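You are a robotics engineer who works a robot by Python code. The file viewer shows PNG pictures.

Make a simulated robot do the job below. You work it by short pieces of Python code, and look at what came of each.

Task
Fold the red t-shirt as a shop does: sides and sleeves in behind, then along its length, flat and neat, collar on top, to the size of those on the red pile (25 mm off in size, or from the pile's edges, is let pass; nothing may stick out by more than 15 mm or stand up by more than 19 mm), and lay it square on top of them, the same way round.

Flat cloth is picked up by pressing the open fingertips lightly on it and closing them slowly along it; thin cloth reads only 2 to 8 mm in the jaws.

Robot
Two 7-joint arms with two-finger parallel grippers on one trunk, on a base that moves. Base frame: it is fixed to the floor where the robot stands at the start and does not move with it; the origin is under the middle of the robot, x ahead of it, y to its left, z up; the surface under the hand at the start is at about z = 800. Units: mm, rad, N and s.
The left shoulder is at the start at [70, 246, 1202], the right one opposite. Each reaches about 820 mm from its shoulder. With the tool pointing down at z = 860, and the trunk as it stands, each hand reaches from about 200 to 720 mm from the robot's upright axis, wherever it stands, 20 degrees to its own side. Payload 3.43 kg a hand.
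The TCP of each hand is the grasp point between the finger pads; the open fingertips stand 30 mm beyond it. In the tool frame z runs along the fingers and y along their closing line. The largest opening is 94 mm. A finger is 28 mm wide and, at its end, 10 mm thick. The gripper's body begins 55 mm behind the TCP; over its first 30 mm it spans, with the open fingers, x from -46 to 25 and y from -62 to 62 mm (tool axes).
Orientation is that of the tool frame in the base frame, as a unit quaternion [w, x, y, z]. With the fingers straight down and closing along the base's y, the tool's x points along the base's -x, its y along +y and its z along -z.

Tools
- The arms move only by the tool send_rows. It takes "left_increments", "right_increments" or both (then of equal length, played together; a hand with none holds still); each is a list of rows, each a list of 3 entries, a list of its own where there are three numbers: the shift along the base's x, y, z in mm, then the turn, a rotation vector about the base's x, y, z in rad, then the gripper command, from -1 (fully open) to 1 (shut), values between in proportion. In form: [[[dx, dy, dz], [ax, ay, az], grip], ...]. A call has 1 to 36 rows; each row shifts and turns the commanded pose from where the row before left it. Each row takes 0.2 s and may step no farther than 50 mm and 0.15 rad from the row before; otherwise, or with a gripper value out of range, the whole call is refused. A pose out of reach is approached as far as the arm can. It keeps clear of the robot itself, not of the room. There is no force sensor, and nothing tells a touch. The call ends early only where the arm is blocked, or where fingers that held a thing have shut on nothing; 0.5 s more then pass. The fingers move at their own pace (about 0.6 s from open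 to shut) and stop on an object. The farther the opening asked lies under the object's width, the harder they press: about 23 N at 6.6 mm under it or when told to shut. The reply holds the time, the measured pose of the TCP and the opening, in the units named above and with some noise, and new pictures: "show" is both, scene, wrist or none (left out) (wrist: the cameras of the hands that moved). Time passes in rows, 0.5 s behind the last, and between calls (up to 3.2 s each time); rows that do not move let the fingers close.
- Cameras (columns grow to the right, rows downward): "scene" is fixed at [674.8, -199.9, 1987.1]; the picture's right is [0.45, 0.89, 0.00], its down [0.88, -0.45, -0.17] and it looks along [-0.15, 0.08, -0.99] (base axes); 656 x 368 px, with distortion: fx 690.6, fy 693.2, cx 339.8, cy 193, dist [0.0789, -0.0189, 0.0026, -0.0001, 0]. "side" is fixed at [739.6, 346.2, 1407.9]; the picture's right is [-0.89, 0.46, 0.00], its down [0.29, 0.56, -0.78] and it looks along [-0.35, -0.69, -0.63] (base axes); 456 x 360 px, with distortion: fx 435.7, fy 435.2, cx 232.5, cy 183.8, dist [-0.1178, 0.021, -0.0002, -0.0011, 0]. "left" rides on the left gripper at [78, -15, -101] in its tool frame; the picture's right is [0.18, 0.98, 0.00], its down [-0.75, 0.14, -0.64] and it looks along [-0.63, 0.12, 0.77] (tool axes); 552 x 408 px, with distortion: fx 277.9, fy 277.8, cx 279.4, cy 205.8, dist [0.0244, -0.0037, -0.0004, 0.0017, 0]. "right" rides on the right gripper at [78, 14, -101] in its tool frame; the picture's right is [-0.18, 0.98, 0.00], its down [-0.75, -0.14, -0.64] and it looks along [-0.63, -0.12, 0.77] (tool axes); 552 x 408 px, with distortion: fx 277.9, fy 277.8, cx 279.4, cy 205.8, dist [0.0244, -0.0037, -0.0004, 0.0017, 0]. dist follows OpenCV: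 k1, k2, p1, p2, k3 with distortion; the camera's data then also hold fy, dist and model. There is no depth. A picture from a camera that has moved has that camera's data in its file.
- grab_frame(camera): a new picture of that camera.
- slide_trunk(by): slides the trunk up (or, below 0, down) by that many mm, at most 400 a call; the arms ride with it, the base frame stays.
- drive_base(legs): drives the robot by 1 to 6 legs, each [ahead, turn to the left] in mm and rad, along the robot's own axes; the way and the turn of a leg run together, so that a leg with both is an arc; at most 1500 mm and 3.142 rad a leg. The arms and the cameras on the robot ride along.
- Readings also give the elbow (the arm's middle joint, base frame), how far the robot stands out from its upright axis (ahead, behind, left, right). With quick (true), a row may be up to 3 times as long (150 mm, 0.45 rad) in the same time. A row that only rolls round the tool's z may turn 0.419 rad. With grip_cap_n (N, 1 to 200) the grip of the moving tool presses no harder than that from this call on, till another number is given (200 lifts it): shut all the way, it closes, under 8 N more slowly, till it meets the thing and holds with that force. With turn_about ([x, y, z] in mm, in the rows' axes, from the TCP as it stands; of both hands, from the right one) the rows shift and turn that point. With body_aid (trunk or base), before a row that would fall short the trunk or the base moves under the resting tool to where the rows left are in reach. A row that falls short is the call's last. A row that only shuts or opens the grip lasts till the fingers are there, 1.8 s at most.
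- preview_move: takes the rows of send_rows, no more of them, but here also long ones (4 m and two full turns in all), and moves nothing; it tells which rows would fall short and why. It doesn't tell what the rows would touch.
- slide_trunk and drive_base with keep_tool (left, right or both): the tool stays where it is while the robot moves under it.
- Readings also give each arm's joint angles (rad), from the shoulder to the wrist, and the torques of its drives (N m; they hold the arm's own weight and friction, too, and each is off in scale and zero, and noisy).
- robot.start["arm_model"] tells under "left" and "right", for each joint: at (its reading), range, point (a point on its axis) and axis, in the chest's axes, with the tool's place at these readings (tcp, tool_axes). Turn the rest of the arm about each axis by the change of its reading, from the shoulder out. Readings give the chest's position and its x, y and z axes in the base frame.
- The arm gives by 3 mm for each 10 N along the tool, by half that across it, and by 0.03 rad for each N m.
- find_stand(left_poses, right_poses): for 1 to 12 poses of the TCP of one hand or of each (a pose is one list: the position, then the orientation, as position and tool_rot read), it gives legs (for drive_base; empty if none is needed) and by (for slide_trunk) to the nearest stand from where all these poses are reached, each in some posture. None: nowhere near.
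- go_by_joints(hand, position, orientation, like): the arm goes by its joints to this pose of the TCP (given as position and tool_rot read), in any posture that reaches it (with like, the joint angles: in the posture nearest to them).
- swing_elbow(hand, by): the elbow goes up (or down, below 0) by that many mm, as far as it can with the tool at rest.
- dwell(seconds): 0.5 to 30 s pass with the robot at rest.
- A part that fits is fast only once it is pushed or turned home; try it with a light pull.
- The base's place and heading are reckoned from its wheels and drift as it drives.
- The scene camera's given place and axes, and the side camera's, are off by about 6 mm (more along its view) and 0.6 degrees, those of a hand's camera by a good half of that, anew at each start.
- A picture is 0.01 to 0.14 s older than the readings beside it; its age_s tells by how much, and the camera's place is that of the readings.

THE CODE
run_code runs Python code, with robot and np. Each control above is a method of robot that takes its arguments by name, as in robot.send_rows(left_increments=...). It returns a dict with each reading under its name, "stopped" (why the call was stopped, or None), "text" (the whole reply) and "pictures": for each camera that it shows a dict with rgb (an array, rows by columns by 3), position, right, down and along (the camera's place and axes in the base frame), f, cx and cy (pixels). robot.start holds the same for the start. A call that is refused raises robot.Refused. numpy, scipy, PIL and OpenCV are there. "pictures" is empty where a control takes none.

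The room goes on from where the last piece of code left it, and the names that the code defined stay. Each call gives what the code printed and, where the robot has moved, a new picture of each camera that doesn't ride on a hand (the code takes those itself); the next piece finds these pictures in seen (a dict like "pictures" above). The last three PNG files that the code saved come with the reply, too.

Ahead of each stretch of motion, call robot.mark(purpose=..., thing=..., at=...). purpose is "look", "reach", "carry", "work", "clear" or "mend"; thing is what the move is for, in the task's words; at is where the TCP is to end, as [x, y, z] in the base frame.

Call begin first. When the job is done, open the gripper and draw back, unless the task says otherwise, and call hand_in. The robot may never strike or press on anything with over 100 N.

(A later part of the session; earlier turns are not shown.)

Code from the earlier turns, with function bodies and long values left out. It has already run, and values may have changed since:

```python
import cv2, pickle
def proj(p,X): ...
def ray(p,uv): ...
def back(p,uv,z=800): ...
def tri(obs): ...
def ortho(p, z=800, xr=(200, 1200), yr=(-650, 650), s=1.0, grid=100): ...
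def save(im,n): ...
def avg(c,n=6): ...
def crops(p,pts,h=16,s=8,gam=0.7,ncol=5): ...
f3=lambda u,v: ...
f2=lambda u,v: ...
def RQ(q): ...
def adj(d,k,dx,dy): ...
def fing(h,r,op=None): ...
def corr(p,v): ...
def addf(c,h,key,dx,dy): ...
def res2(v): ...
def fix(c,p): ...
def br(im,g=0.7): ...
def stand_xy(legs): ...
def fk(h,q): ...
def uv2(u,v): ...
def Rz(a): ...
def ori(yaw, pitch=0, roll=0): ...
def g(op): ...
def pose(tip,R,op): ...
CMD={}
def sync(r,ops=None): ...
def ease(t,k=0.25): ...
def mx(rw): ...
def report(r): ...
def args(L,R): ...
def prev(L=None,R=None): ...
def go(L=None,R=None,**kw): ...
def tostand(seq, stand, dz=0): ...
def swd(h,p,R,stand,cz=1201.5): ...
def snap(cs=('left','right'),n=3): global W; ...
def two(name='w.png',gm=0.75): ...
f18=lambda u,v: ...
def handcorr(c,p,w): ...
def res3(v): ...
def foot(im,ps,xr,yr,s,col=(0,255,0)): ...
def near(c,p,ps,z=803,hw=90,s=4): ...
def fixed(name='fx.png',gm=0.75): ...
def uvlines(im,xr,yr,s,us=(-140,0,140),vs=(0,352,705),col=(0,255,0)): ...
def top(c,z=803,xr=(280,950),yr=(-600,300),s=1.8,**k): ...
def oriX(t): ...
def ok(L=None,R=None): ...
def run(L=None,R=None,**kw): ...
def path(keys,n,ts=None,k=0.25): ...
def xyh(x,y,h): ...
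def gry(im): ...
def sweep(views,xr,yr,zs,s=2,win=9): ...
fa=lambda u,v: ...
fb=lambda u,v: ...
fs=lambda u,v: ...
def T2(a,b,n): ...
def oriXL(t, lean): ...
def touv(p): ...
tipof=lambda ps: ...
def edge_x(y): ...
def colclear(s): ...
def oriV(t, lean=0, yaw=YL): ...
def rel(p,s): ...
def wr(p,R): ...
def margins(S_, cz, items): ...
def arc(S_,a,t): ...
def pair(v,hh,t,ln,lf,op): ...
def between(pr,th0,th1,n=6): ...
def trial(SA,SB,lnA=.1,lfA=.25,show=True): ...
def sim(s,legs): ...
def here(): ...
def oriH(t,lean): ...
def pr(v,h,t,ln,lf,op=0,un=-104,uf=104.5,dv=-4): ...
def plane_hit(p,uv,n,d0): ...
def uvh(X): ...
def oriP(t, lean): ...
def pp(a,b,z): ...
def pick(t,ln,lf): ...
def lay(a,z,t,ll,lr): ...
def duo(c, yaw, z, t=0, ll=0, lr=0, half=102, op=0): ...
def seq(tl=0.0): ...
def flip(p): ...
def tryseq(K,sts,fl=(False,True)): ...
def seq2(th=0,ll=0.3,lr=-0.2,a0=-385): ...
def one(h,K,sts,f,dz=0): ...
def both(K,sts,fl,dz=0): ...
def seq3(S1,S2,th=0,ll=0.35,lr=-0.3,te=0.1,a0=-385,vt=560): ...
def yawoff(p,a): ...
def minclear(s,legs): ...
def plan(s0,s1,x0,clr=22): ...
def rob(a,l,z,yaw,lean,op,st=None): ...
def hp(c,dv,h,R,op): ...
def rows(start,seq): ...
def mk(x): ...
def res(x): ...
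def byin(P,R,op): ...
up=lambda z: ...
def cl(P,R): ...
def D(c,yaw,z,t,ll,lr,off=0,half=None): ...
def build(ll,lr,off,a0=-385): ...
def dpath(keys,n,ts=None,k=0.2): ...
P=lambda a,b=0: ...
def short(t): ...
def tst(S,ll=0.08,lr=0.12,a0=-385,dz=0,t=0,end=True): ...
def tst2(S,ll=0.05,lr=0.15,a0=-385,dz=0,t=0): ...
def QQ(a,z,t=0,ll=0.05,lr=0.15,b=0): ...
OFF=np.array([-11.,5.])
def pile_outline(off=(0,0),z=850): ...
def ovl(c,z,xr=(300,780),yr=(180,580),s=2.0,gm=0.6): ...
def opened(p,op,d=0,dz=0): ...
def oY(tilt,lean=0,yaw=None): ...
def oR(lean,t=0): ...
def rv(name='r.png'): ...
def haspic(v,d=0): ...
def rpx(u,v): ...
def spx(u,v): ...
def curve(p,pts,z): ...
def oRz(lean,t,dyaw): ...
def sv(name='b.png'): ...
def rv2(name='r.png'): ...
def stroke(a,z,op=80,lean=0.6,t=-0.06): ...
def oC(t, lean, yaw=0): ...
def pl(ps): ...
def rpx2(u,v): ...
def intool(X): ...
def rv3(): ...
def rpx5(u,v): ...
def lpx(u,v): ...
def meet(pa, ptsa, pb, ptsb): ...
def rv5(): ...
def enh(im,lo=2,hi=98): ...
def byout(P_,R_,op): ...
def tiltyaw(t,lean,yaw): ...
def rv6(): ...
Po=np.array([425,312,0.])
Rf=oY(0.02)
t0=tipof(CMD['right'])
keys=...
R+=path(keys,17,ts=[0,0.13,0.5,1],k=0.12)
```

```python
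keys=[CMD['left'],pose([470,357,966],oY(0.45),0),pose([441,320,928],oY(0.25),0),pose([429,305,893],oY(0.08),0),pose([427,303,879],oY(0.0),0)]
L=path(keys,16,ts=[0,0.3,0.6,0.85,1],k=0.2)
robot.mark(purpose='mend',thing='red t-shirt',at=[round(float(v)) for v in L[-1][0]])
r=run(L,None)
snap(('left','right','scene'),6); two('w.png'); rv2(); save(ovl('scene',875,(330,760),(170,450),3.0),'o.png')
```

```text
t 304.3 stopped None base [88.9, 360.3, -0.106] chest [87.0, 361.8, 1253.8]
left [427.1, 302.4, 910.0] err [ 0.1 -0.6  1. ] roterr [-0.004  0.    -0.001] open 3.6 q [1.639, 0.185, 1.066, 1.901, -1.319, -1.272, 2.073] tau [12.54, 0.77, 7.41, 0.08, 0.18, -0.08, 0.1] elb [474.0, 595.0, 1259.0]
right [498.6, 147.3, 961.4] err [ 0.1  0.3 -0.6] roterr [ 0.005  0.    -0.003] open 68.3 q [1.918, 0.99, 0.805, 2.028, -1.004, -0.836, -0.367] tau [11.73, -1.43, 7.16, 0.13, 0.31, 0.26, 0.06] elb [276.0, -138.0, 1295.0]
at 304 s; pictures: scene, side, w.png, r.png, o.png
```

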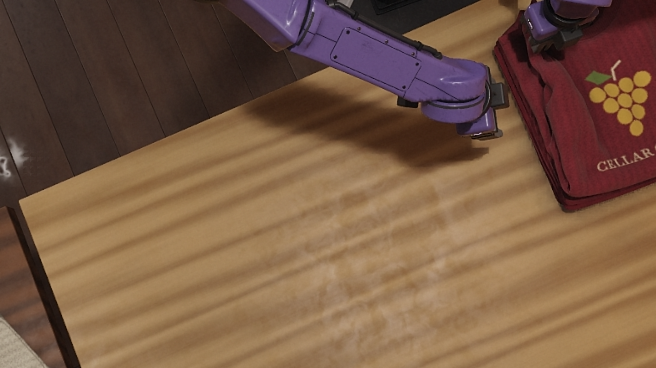

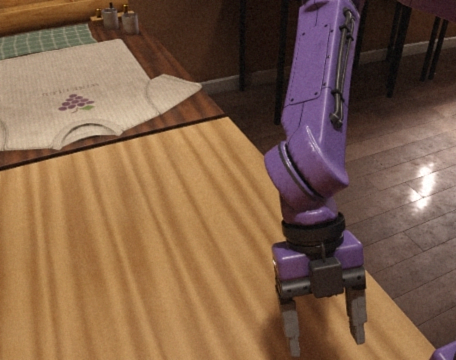

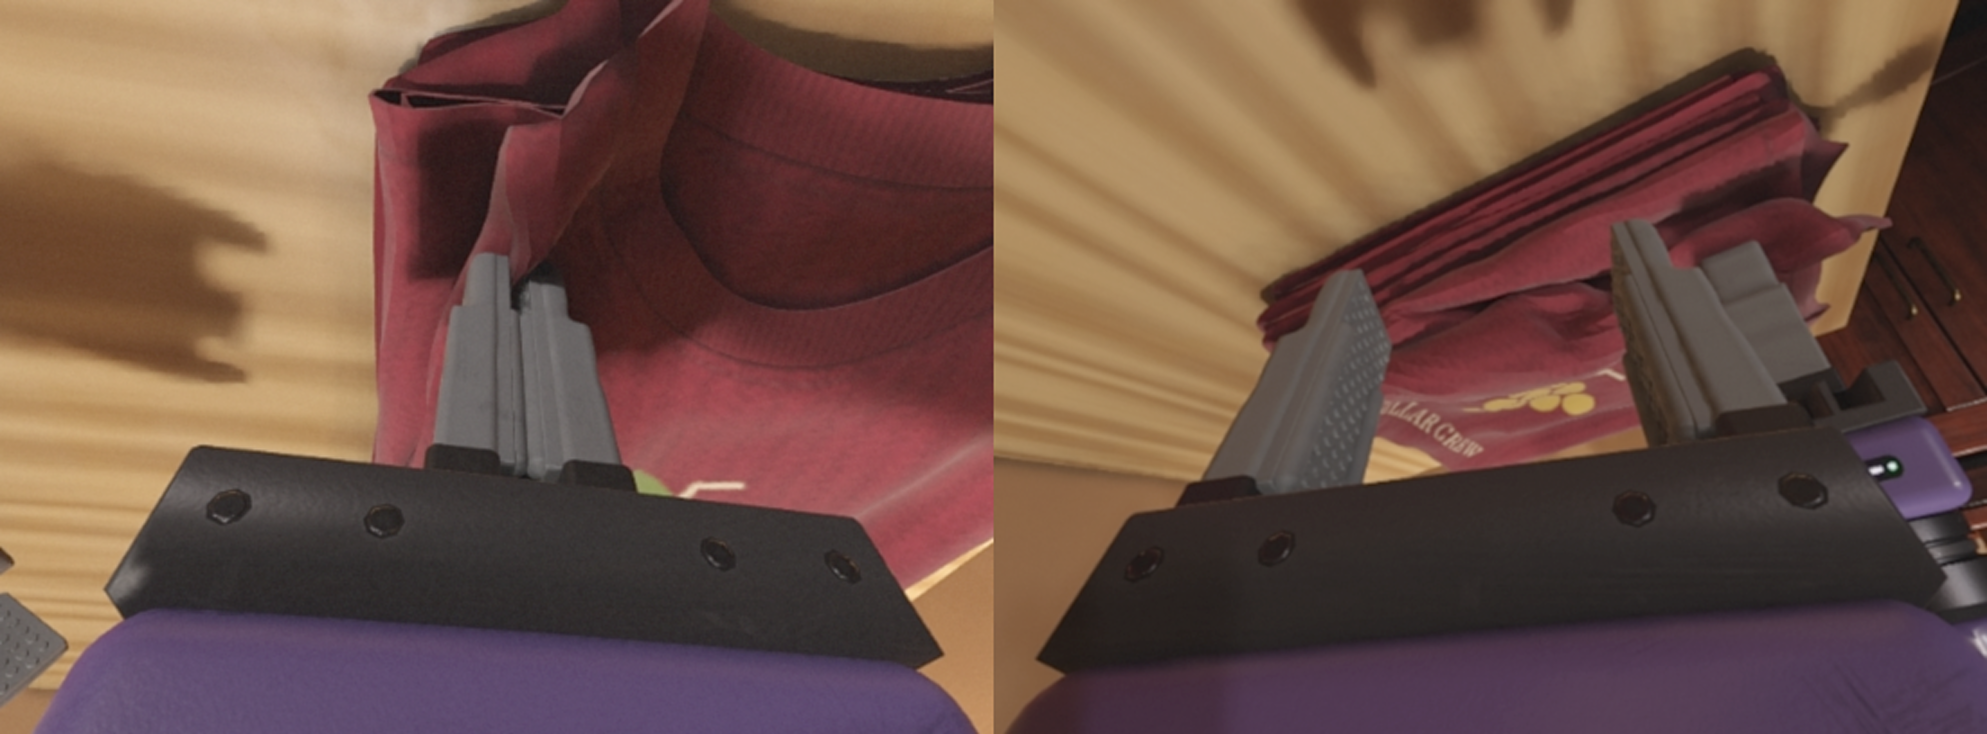

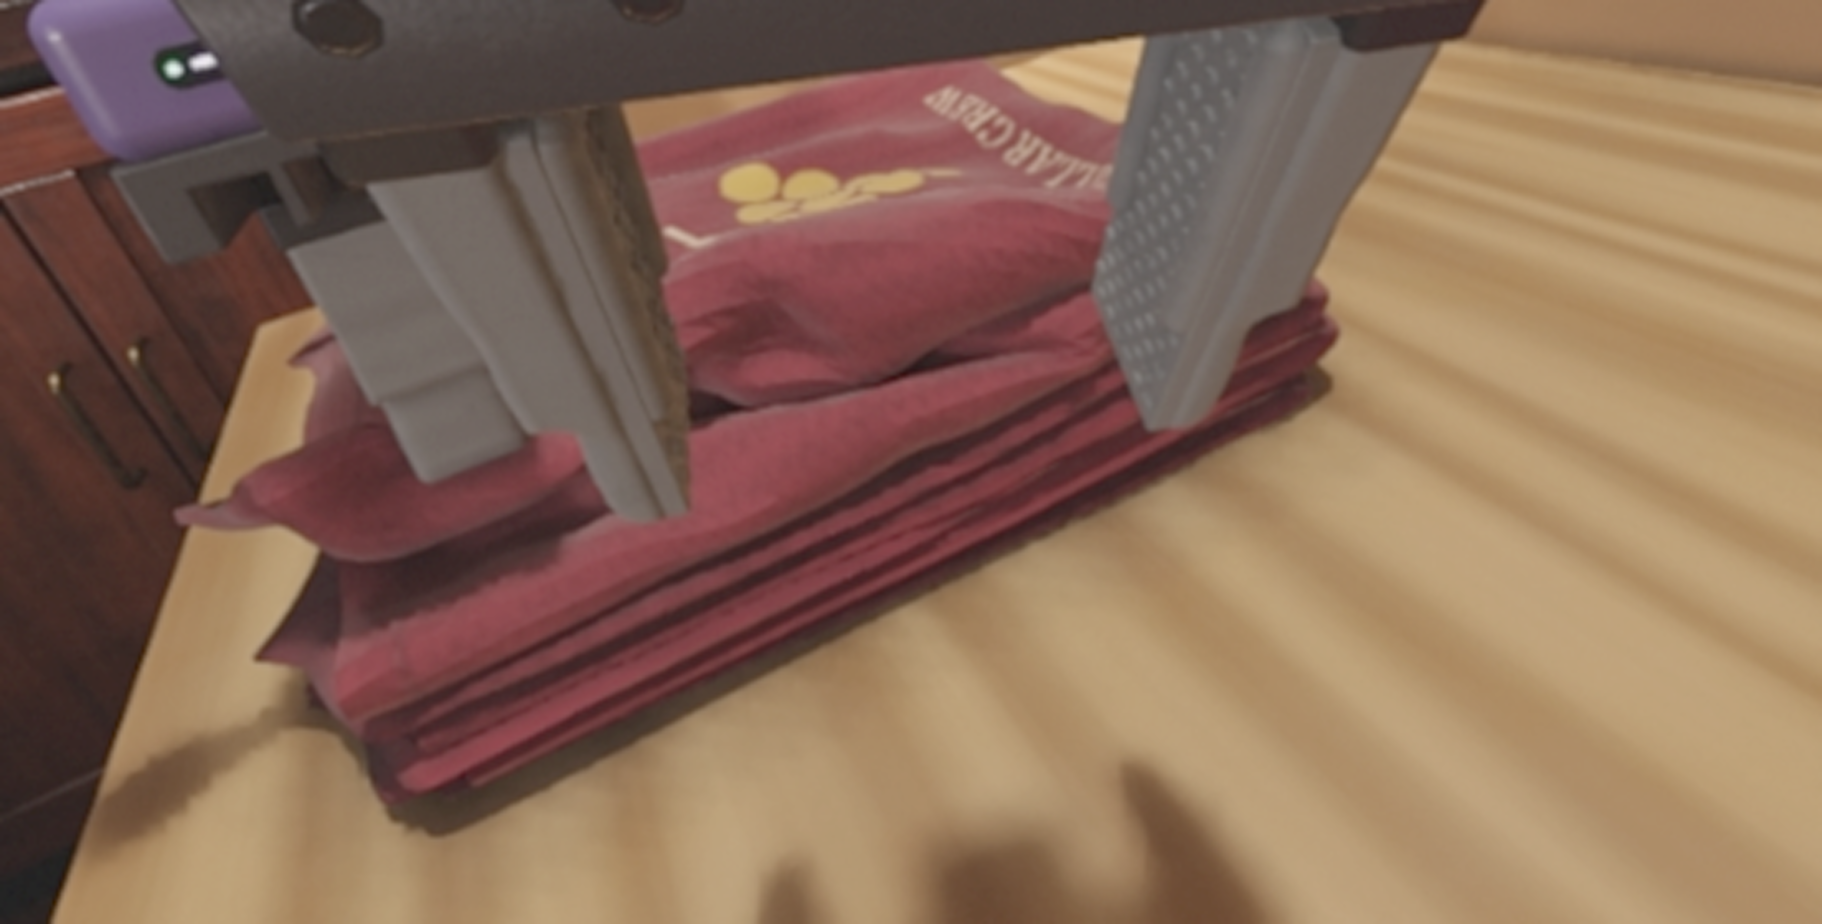

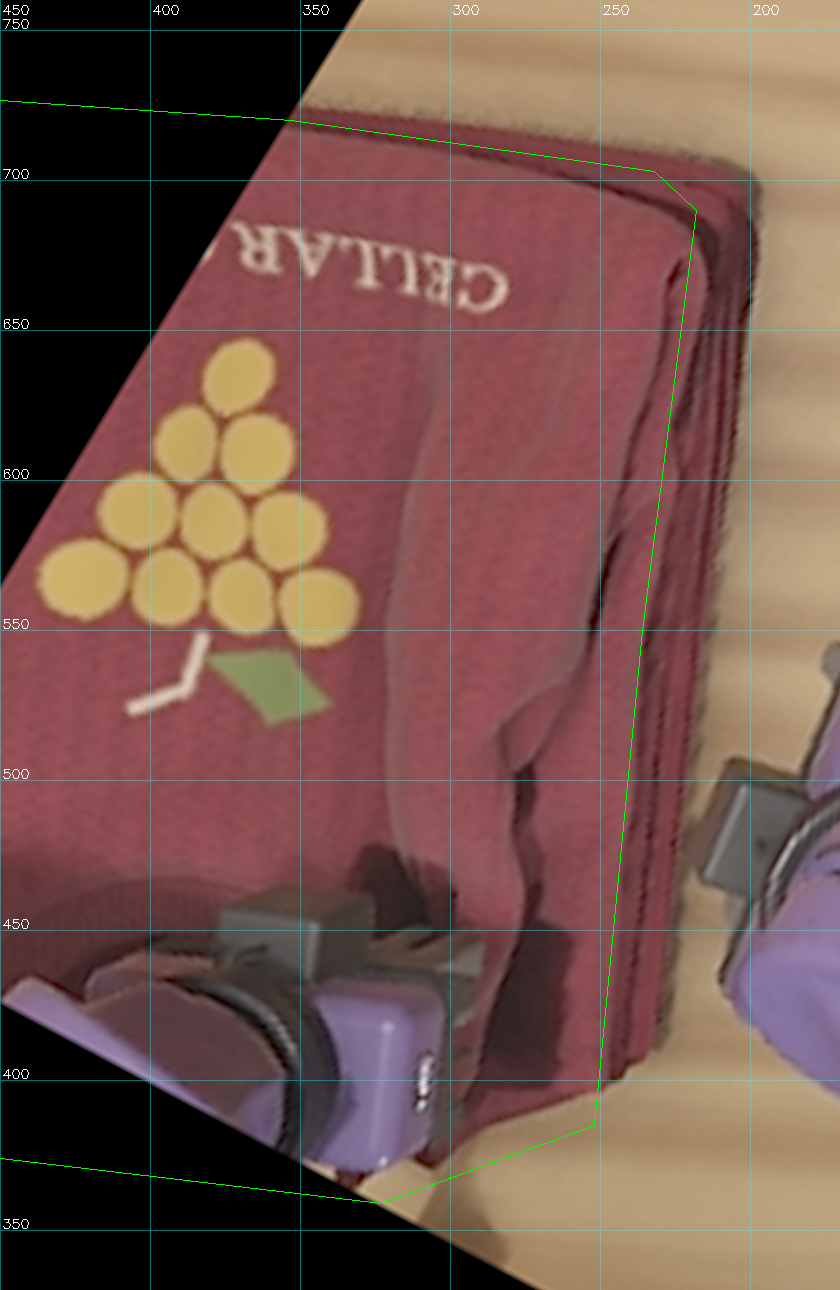

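```python
Rl=oY(-0.03); Pi=np.array([427,299,0.])
L=[pose([427,300,872],oY(-0.01),0),pose([427,298,863],Rl,0),pose([427,297,858],Rl,0)]
L+=[byin(Pi+up(857),Rl,op) for op in(11,18,25,32,38,42)]
r=run(L,None)
snap(('left','right','scene'),6); two('w.png'); rv2(); save(ovl('scene',875,(330,760),(170,450),3.0),'o.png')
```

```text
t 306.6 stopped None base [88.9, 360.3, -0.106] chest [86.9, 361.8, 1251.8]
left [425.1, 276.7, 887.5] err [ 0.6 -0.5  1.1] roterr [ 0.006  0.001 -0.001] open 42.2 q [1.583, 0.061, 1.059, 1.765, -1.292, -1.3, 2.079] tau [11.84, 0.2, 7.77, 0.04, 0.12, 0.05, 0.06] elb [472.0, 559.0, 1241.0]
right [498.6, 147.4, 961.4] err [ 0.1  0.4 -0.6] roterr [ 0.005  0.    -0.003] open 68.3 q [1.923, 0.991, 0.805, 2.03, -1.0, -0.84, -0.365] tau [11.88, -2.14, 7.08, 0.11, 0.27, 0.23, 0.05] elb [276.0, -139.0, 1294.0]
at 308 s; pictures: scene, side, w.png, r.png, o.png
```

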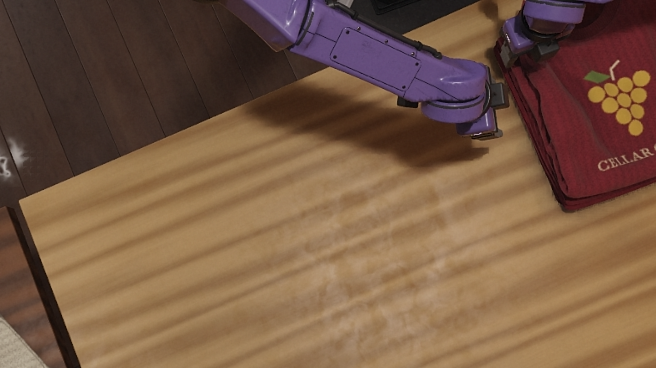

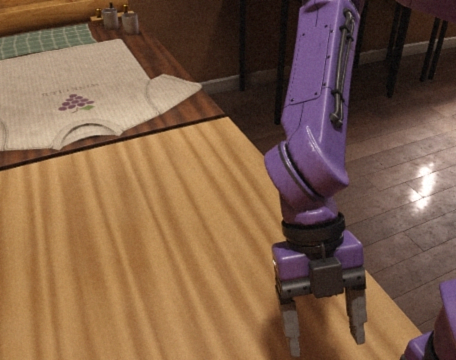

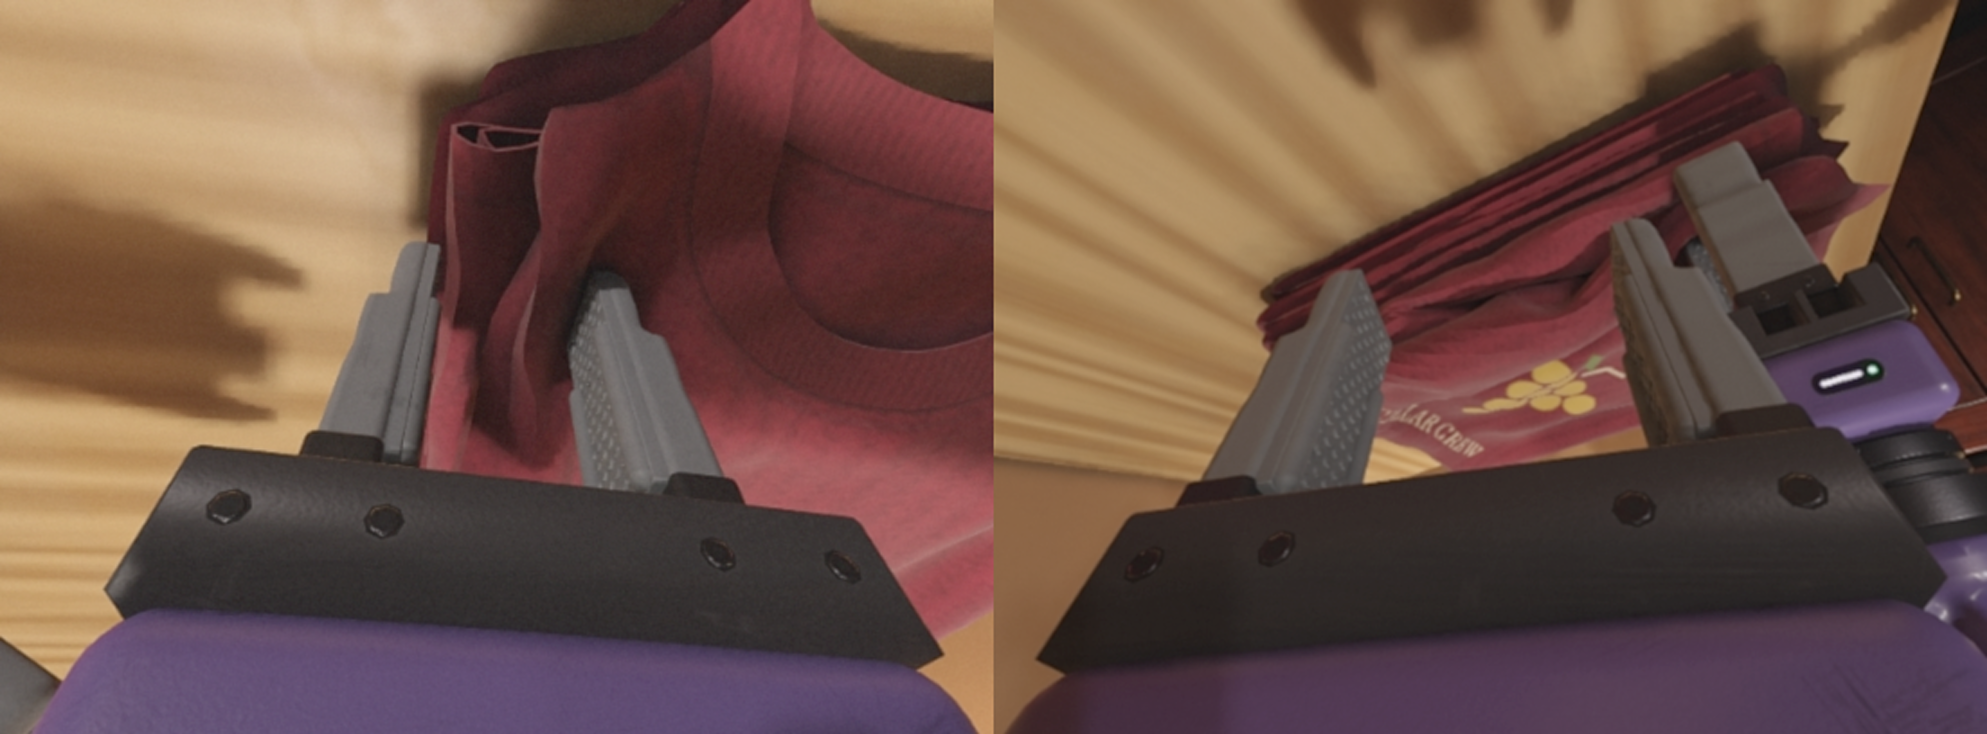

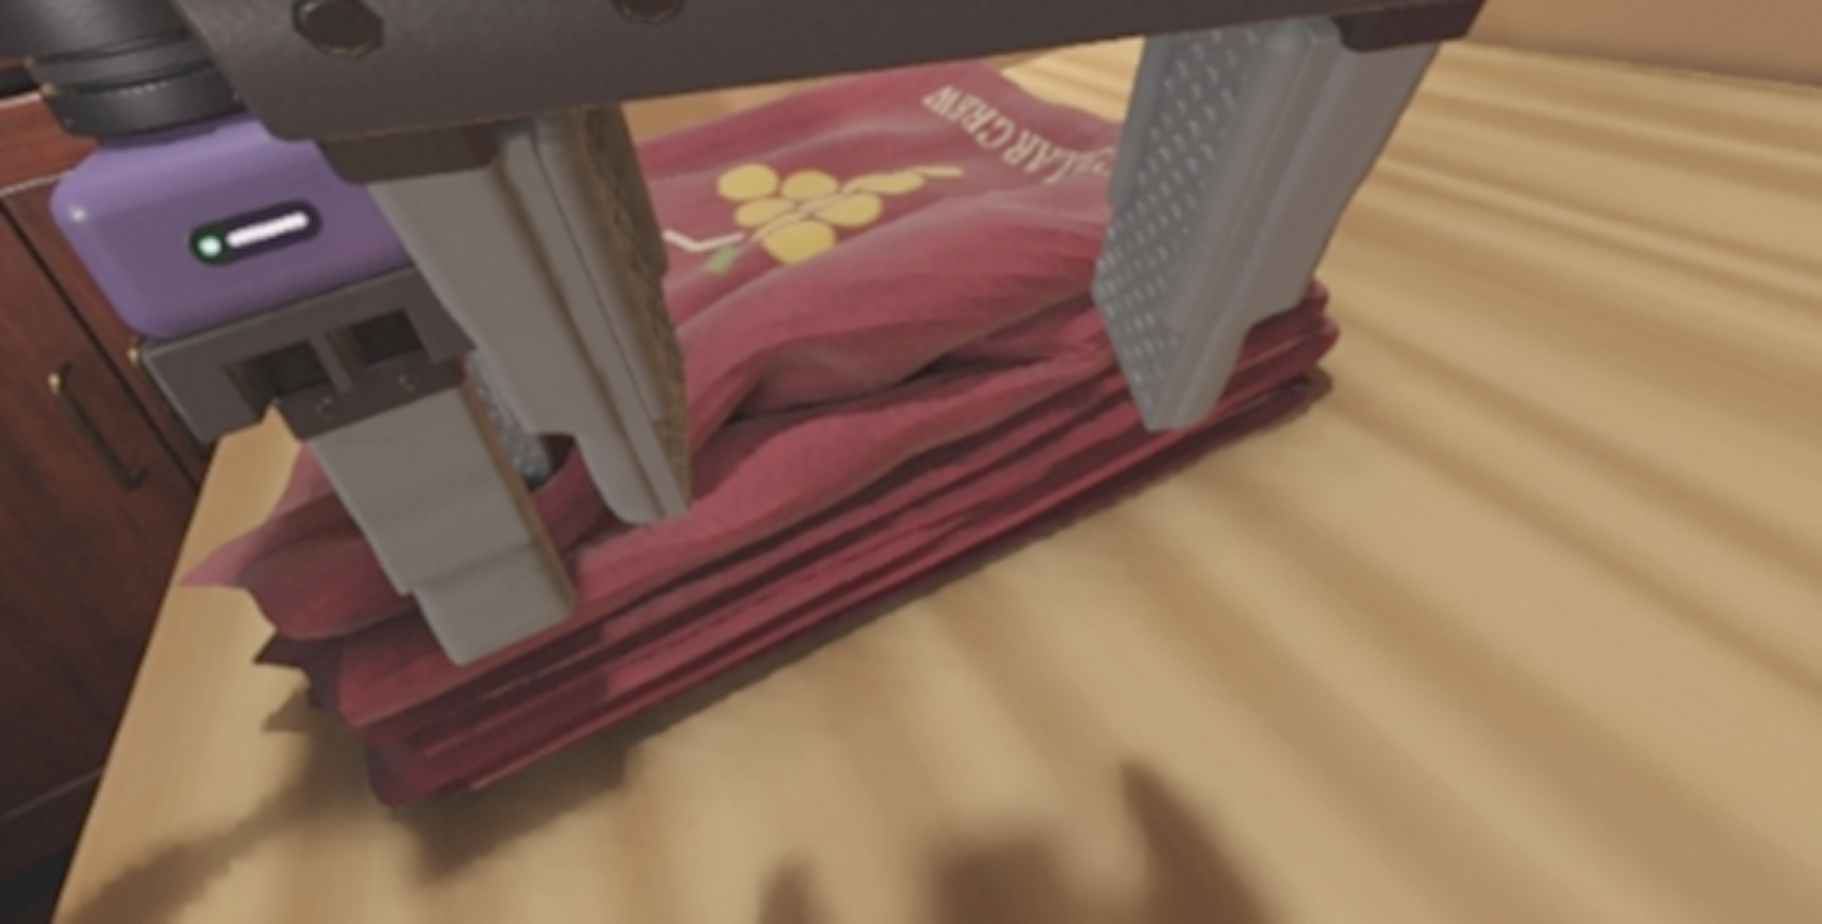

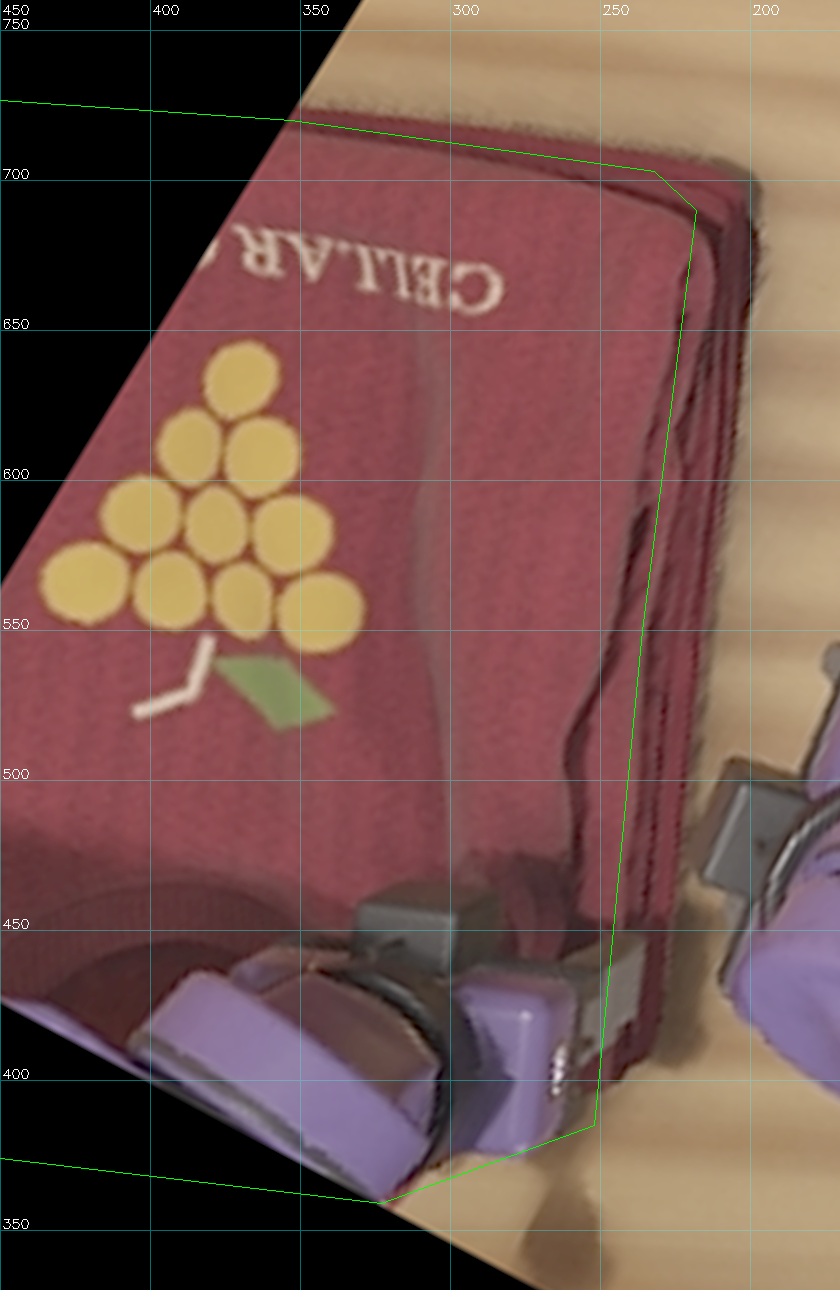

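```python
t0=tipof(CMD['left'])
keys=[CMD['left'],pose(t0+[0,0,40],oY(0),44),pose([455,370,1000],Rz(-0.6)*oY(0),60),pose([520,500,1075],oriP(0,0),80)]
L=path(keys,19,ts=[0,0.14,0.48,1],k=0.12)
robot.mark(purpose='look',thing='red t-shirt',at=[round(float(v)) for v in L[-1][0]])
r=run(L,None)
snap(('left','right','scene'),8); two('w.png'); rv2(); save(np.hstack([ovl('scene',875),ovl('left',872)]),'o.png')
```

```text
t 312.4 stopped None base [88.9, 360.3, -0.106] chest [86.9, 361.9, 1253.9]
left [520.5, 499.4, 1105.9] err [ 0.5 -0.6  0.9] roterr [-0.002 -0.007  0.003] open 79.2 q [1.81, 1.004, 1.447, 2.145, -0.817, -1.901, 0.169] tau [10.65, 0.04, 8.22, -1.5, 0.05, 0.07, 0.01] elb [383.0, 807.0, 1293.0]
right [498.5, 147.4, 961.5] err [-0.   0.4 -0.5] roterr [ 0.005  0.    -0.003] open 68.3 q [1.918, 0.99, 0.805, 2.028, -1.004, -0.834, -0.367] tau [12.17, -2.47, 7.15, 0.26, 0.29, 0.3, 0.07] elb [276.0, -138.0, 1295.0]
at 312 s; pictures: scene, side, w.png, r.png, o.png
```

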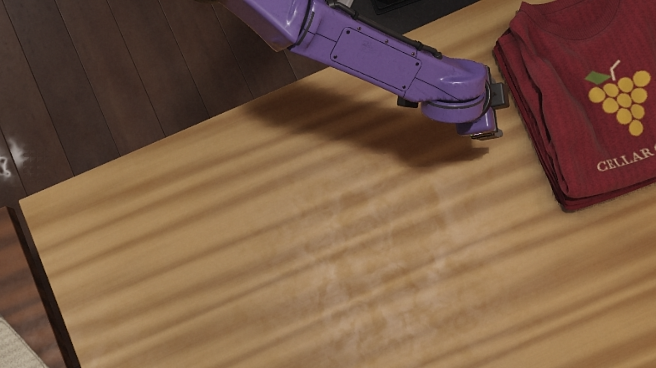

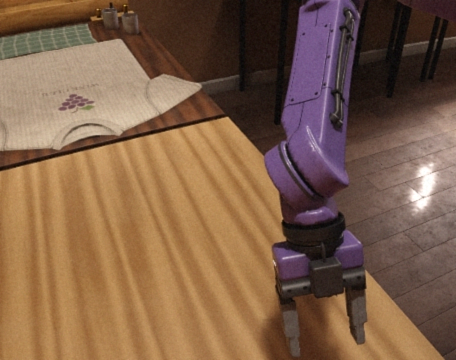

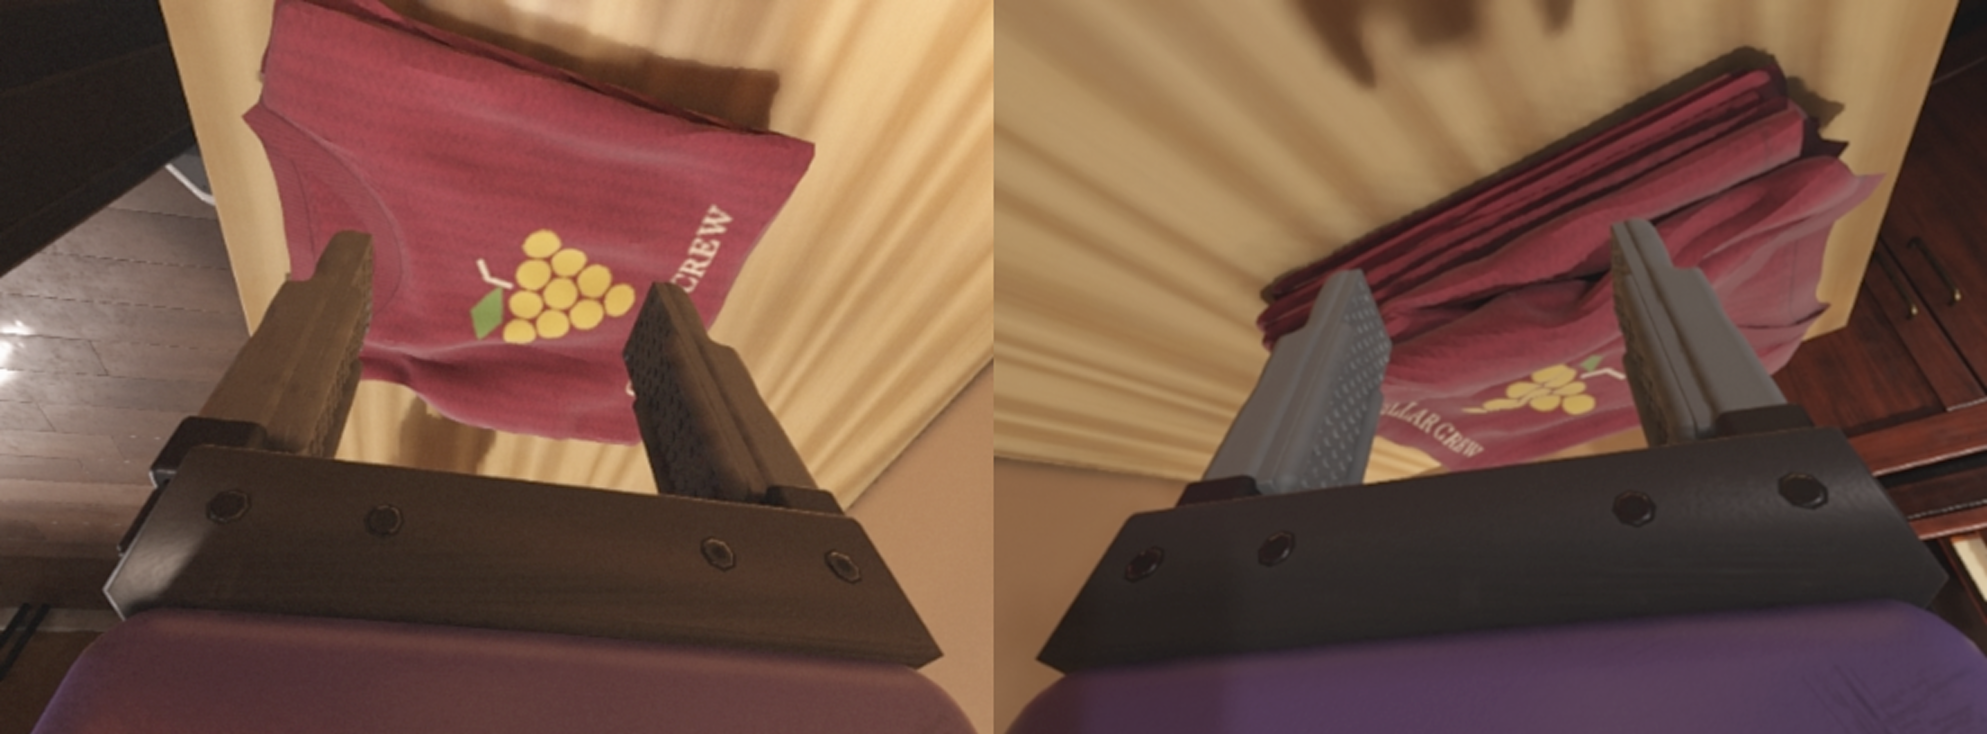

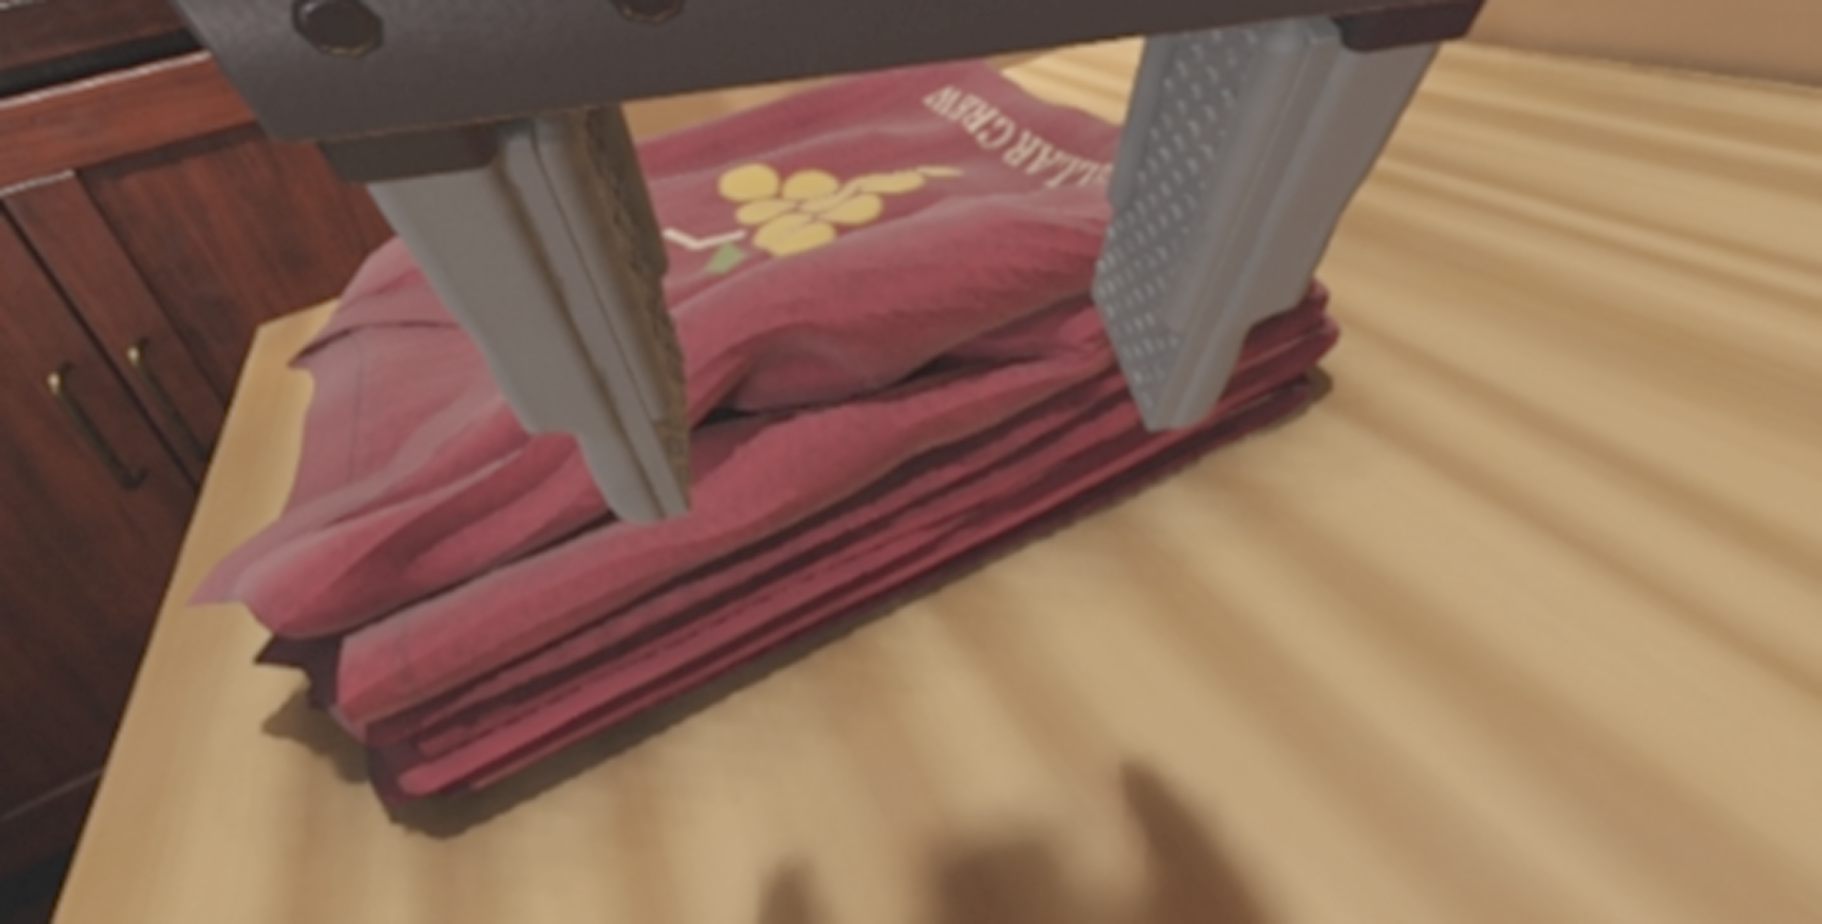

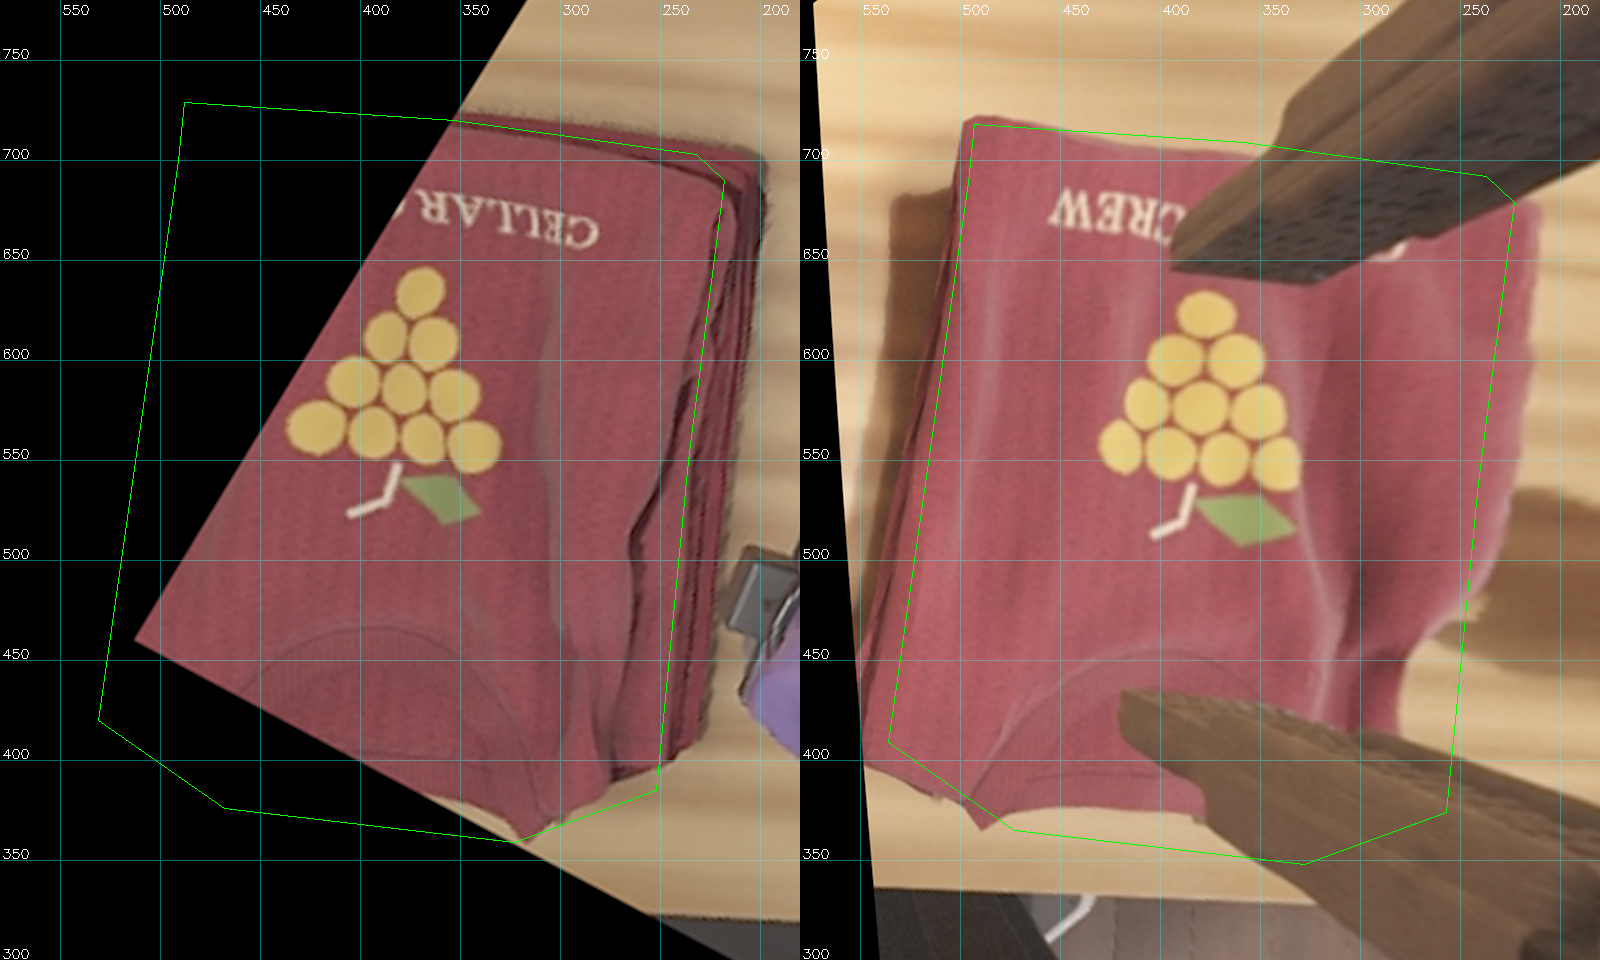

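```python
So=dict(W['scene']); So['position']=np.array(So['position'])+np.r_[OFF,0]
def wl(u,v): return ((u+0.5)/1.8-0.5,(v+0.5)/1.8-0.5)
def sil_lines(p,pts,xs):
    # for planes x=const (along the pile), the line of sight grazing the silhouette, as (y,z) origin and direction
    out={}
    B=np.array(pts,float); s=np.linspace(0,len(B)-1,300); Bd=np.c_[np.interp(s,range(len(B)),B[:,0]),np.interp(s,range(len(B)),B[:,1])]
    for z in(870,880,890,900,910):
        C=np.array([plane_hit(p,tuple(b),np.array([0,0,1.]),z) for b in Bd]); o=np.argsort(C[:,0])
        out[z]=np.round(np.interp(xs,C[o,0],C[o,1],left=np.nan,right=np.nan))
    return out
xs=[420,450,480,510,540,570,600,630,660]
print(xs)
print('left silhouette'); 
for z,v in sil_lines(W['left'],[wl(*q) for q in((362,380),(385,380),(405,386),(425,401),(450,417),(480,428),(530,436),(580,441),(636,443))],xs).items(): print(z,v)
print('right crest')
for z,v in sil_lines(W['right'],[rpx2(*q) for q in((660,325),(720,295),(780,268),(850,238),(900,215),(960,200),(1050,195),(1110,205))],xs).items(): print(z,v)
print('scene edge')
save(cv2.resize(enh(W['scene']['rgb'][0:230,450:656],8,99.5),None,fx=5,fy=5,interpolation=cv2.INTER_CUBIC),'b.png')
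save(cv2.resize(br(W['left']['rgb'][0:280,110:480],0.6),None,fx=4.5,fy=4.5,interpolation=cv2.INTER_CUBIC),'l.png')
Wov={k:dict(v) for k,v in W.items()}
```

```text
[420, 450, 480, 510, 540, 570, 600, 630, 660]
left silhouette
870 [279. 274. 246. 228. 220. 215. 212. 210. 211.]
880 [287. 284. 257. 238. 230. 225. 223. 222. 222.]
890 [296. 293. 268. 249. 241. 236. 234. 233. 233.]
900 [ nan 303. 278. 259. 251. 247. 244. 244. 244.]
910 [ nan 313. 289. 270. 262. 258. 255. 255.  nan]
right crest
870 [ nan  nan  nan 350. 352. 353. 353. 336.  nan]
880 [ nan  nan  nan 330. 332. 333. 330. 304.  nan]
890 [ nan  nan  nan 310. 312. 313. 304.  nan  nan]
900 [ nan  nan  nan 290. 291. 292. 273.  nan  nan]
910 [ nan  nan  nan 270. 271. 269. 230.  nan  nan]
scene edge
at 312 s; pictures: b.png, l.png
```

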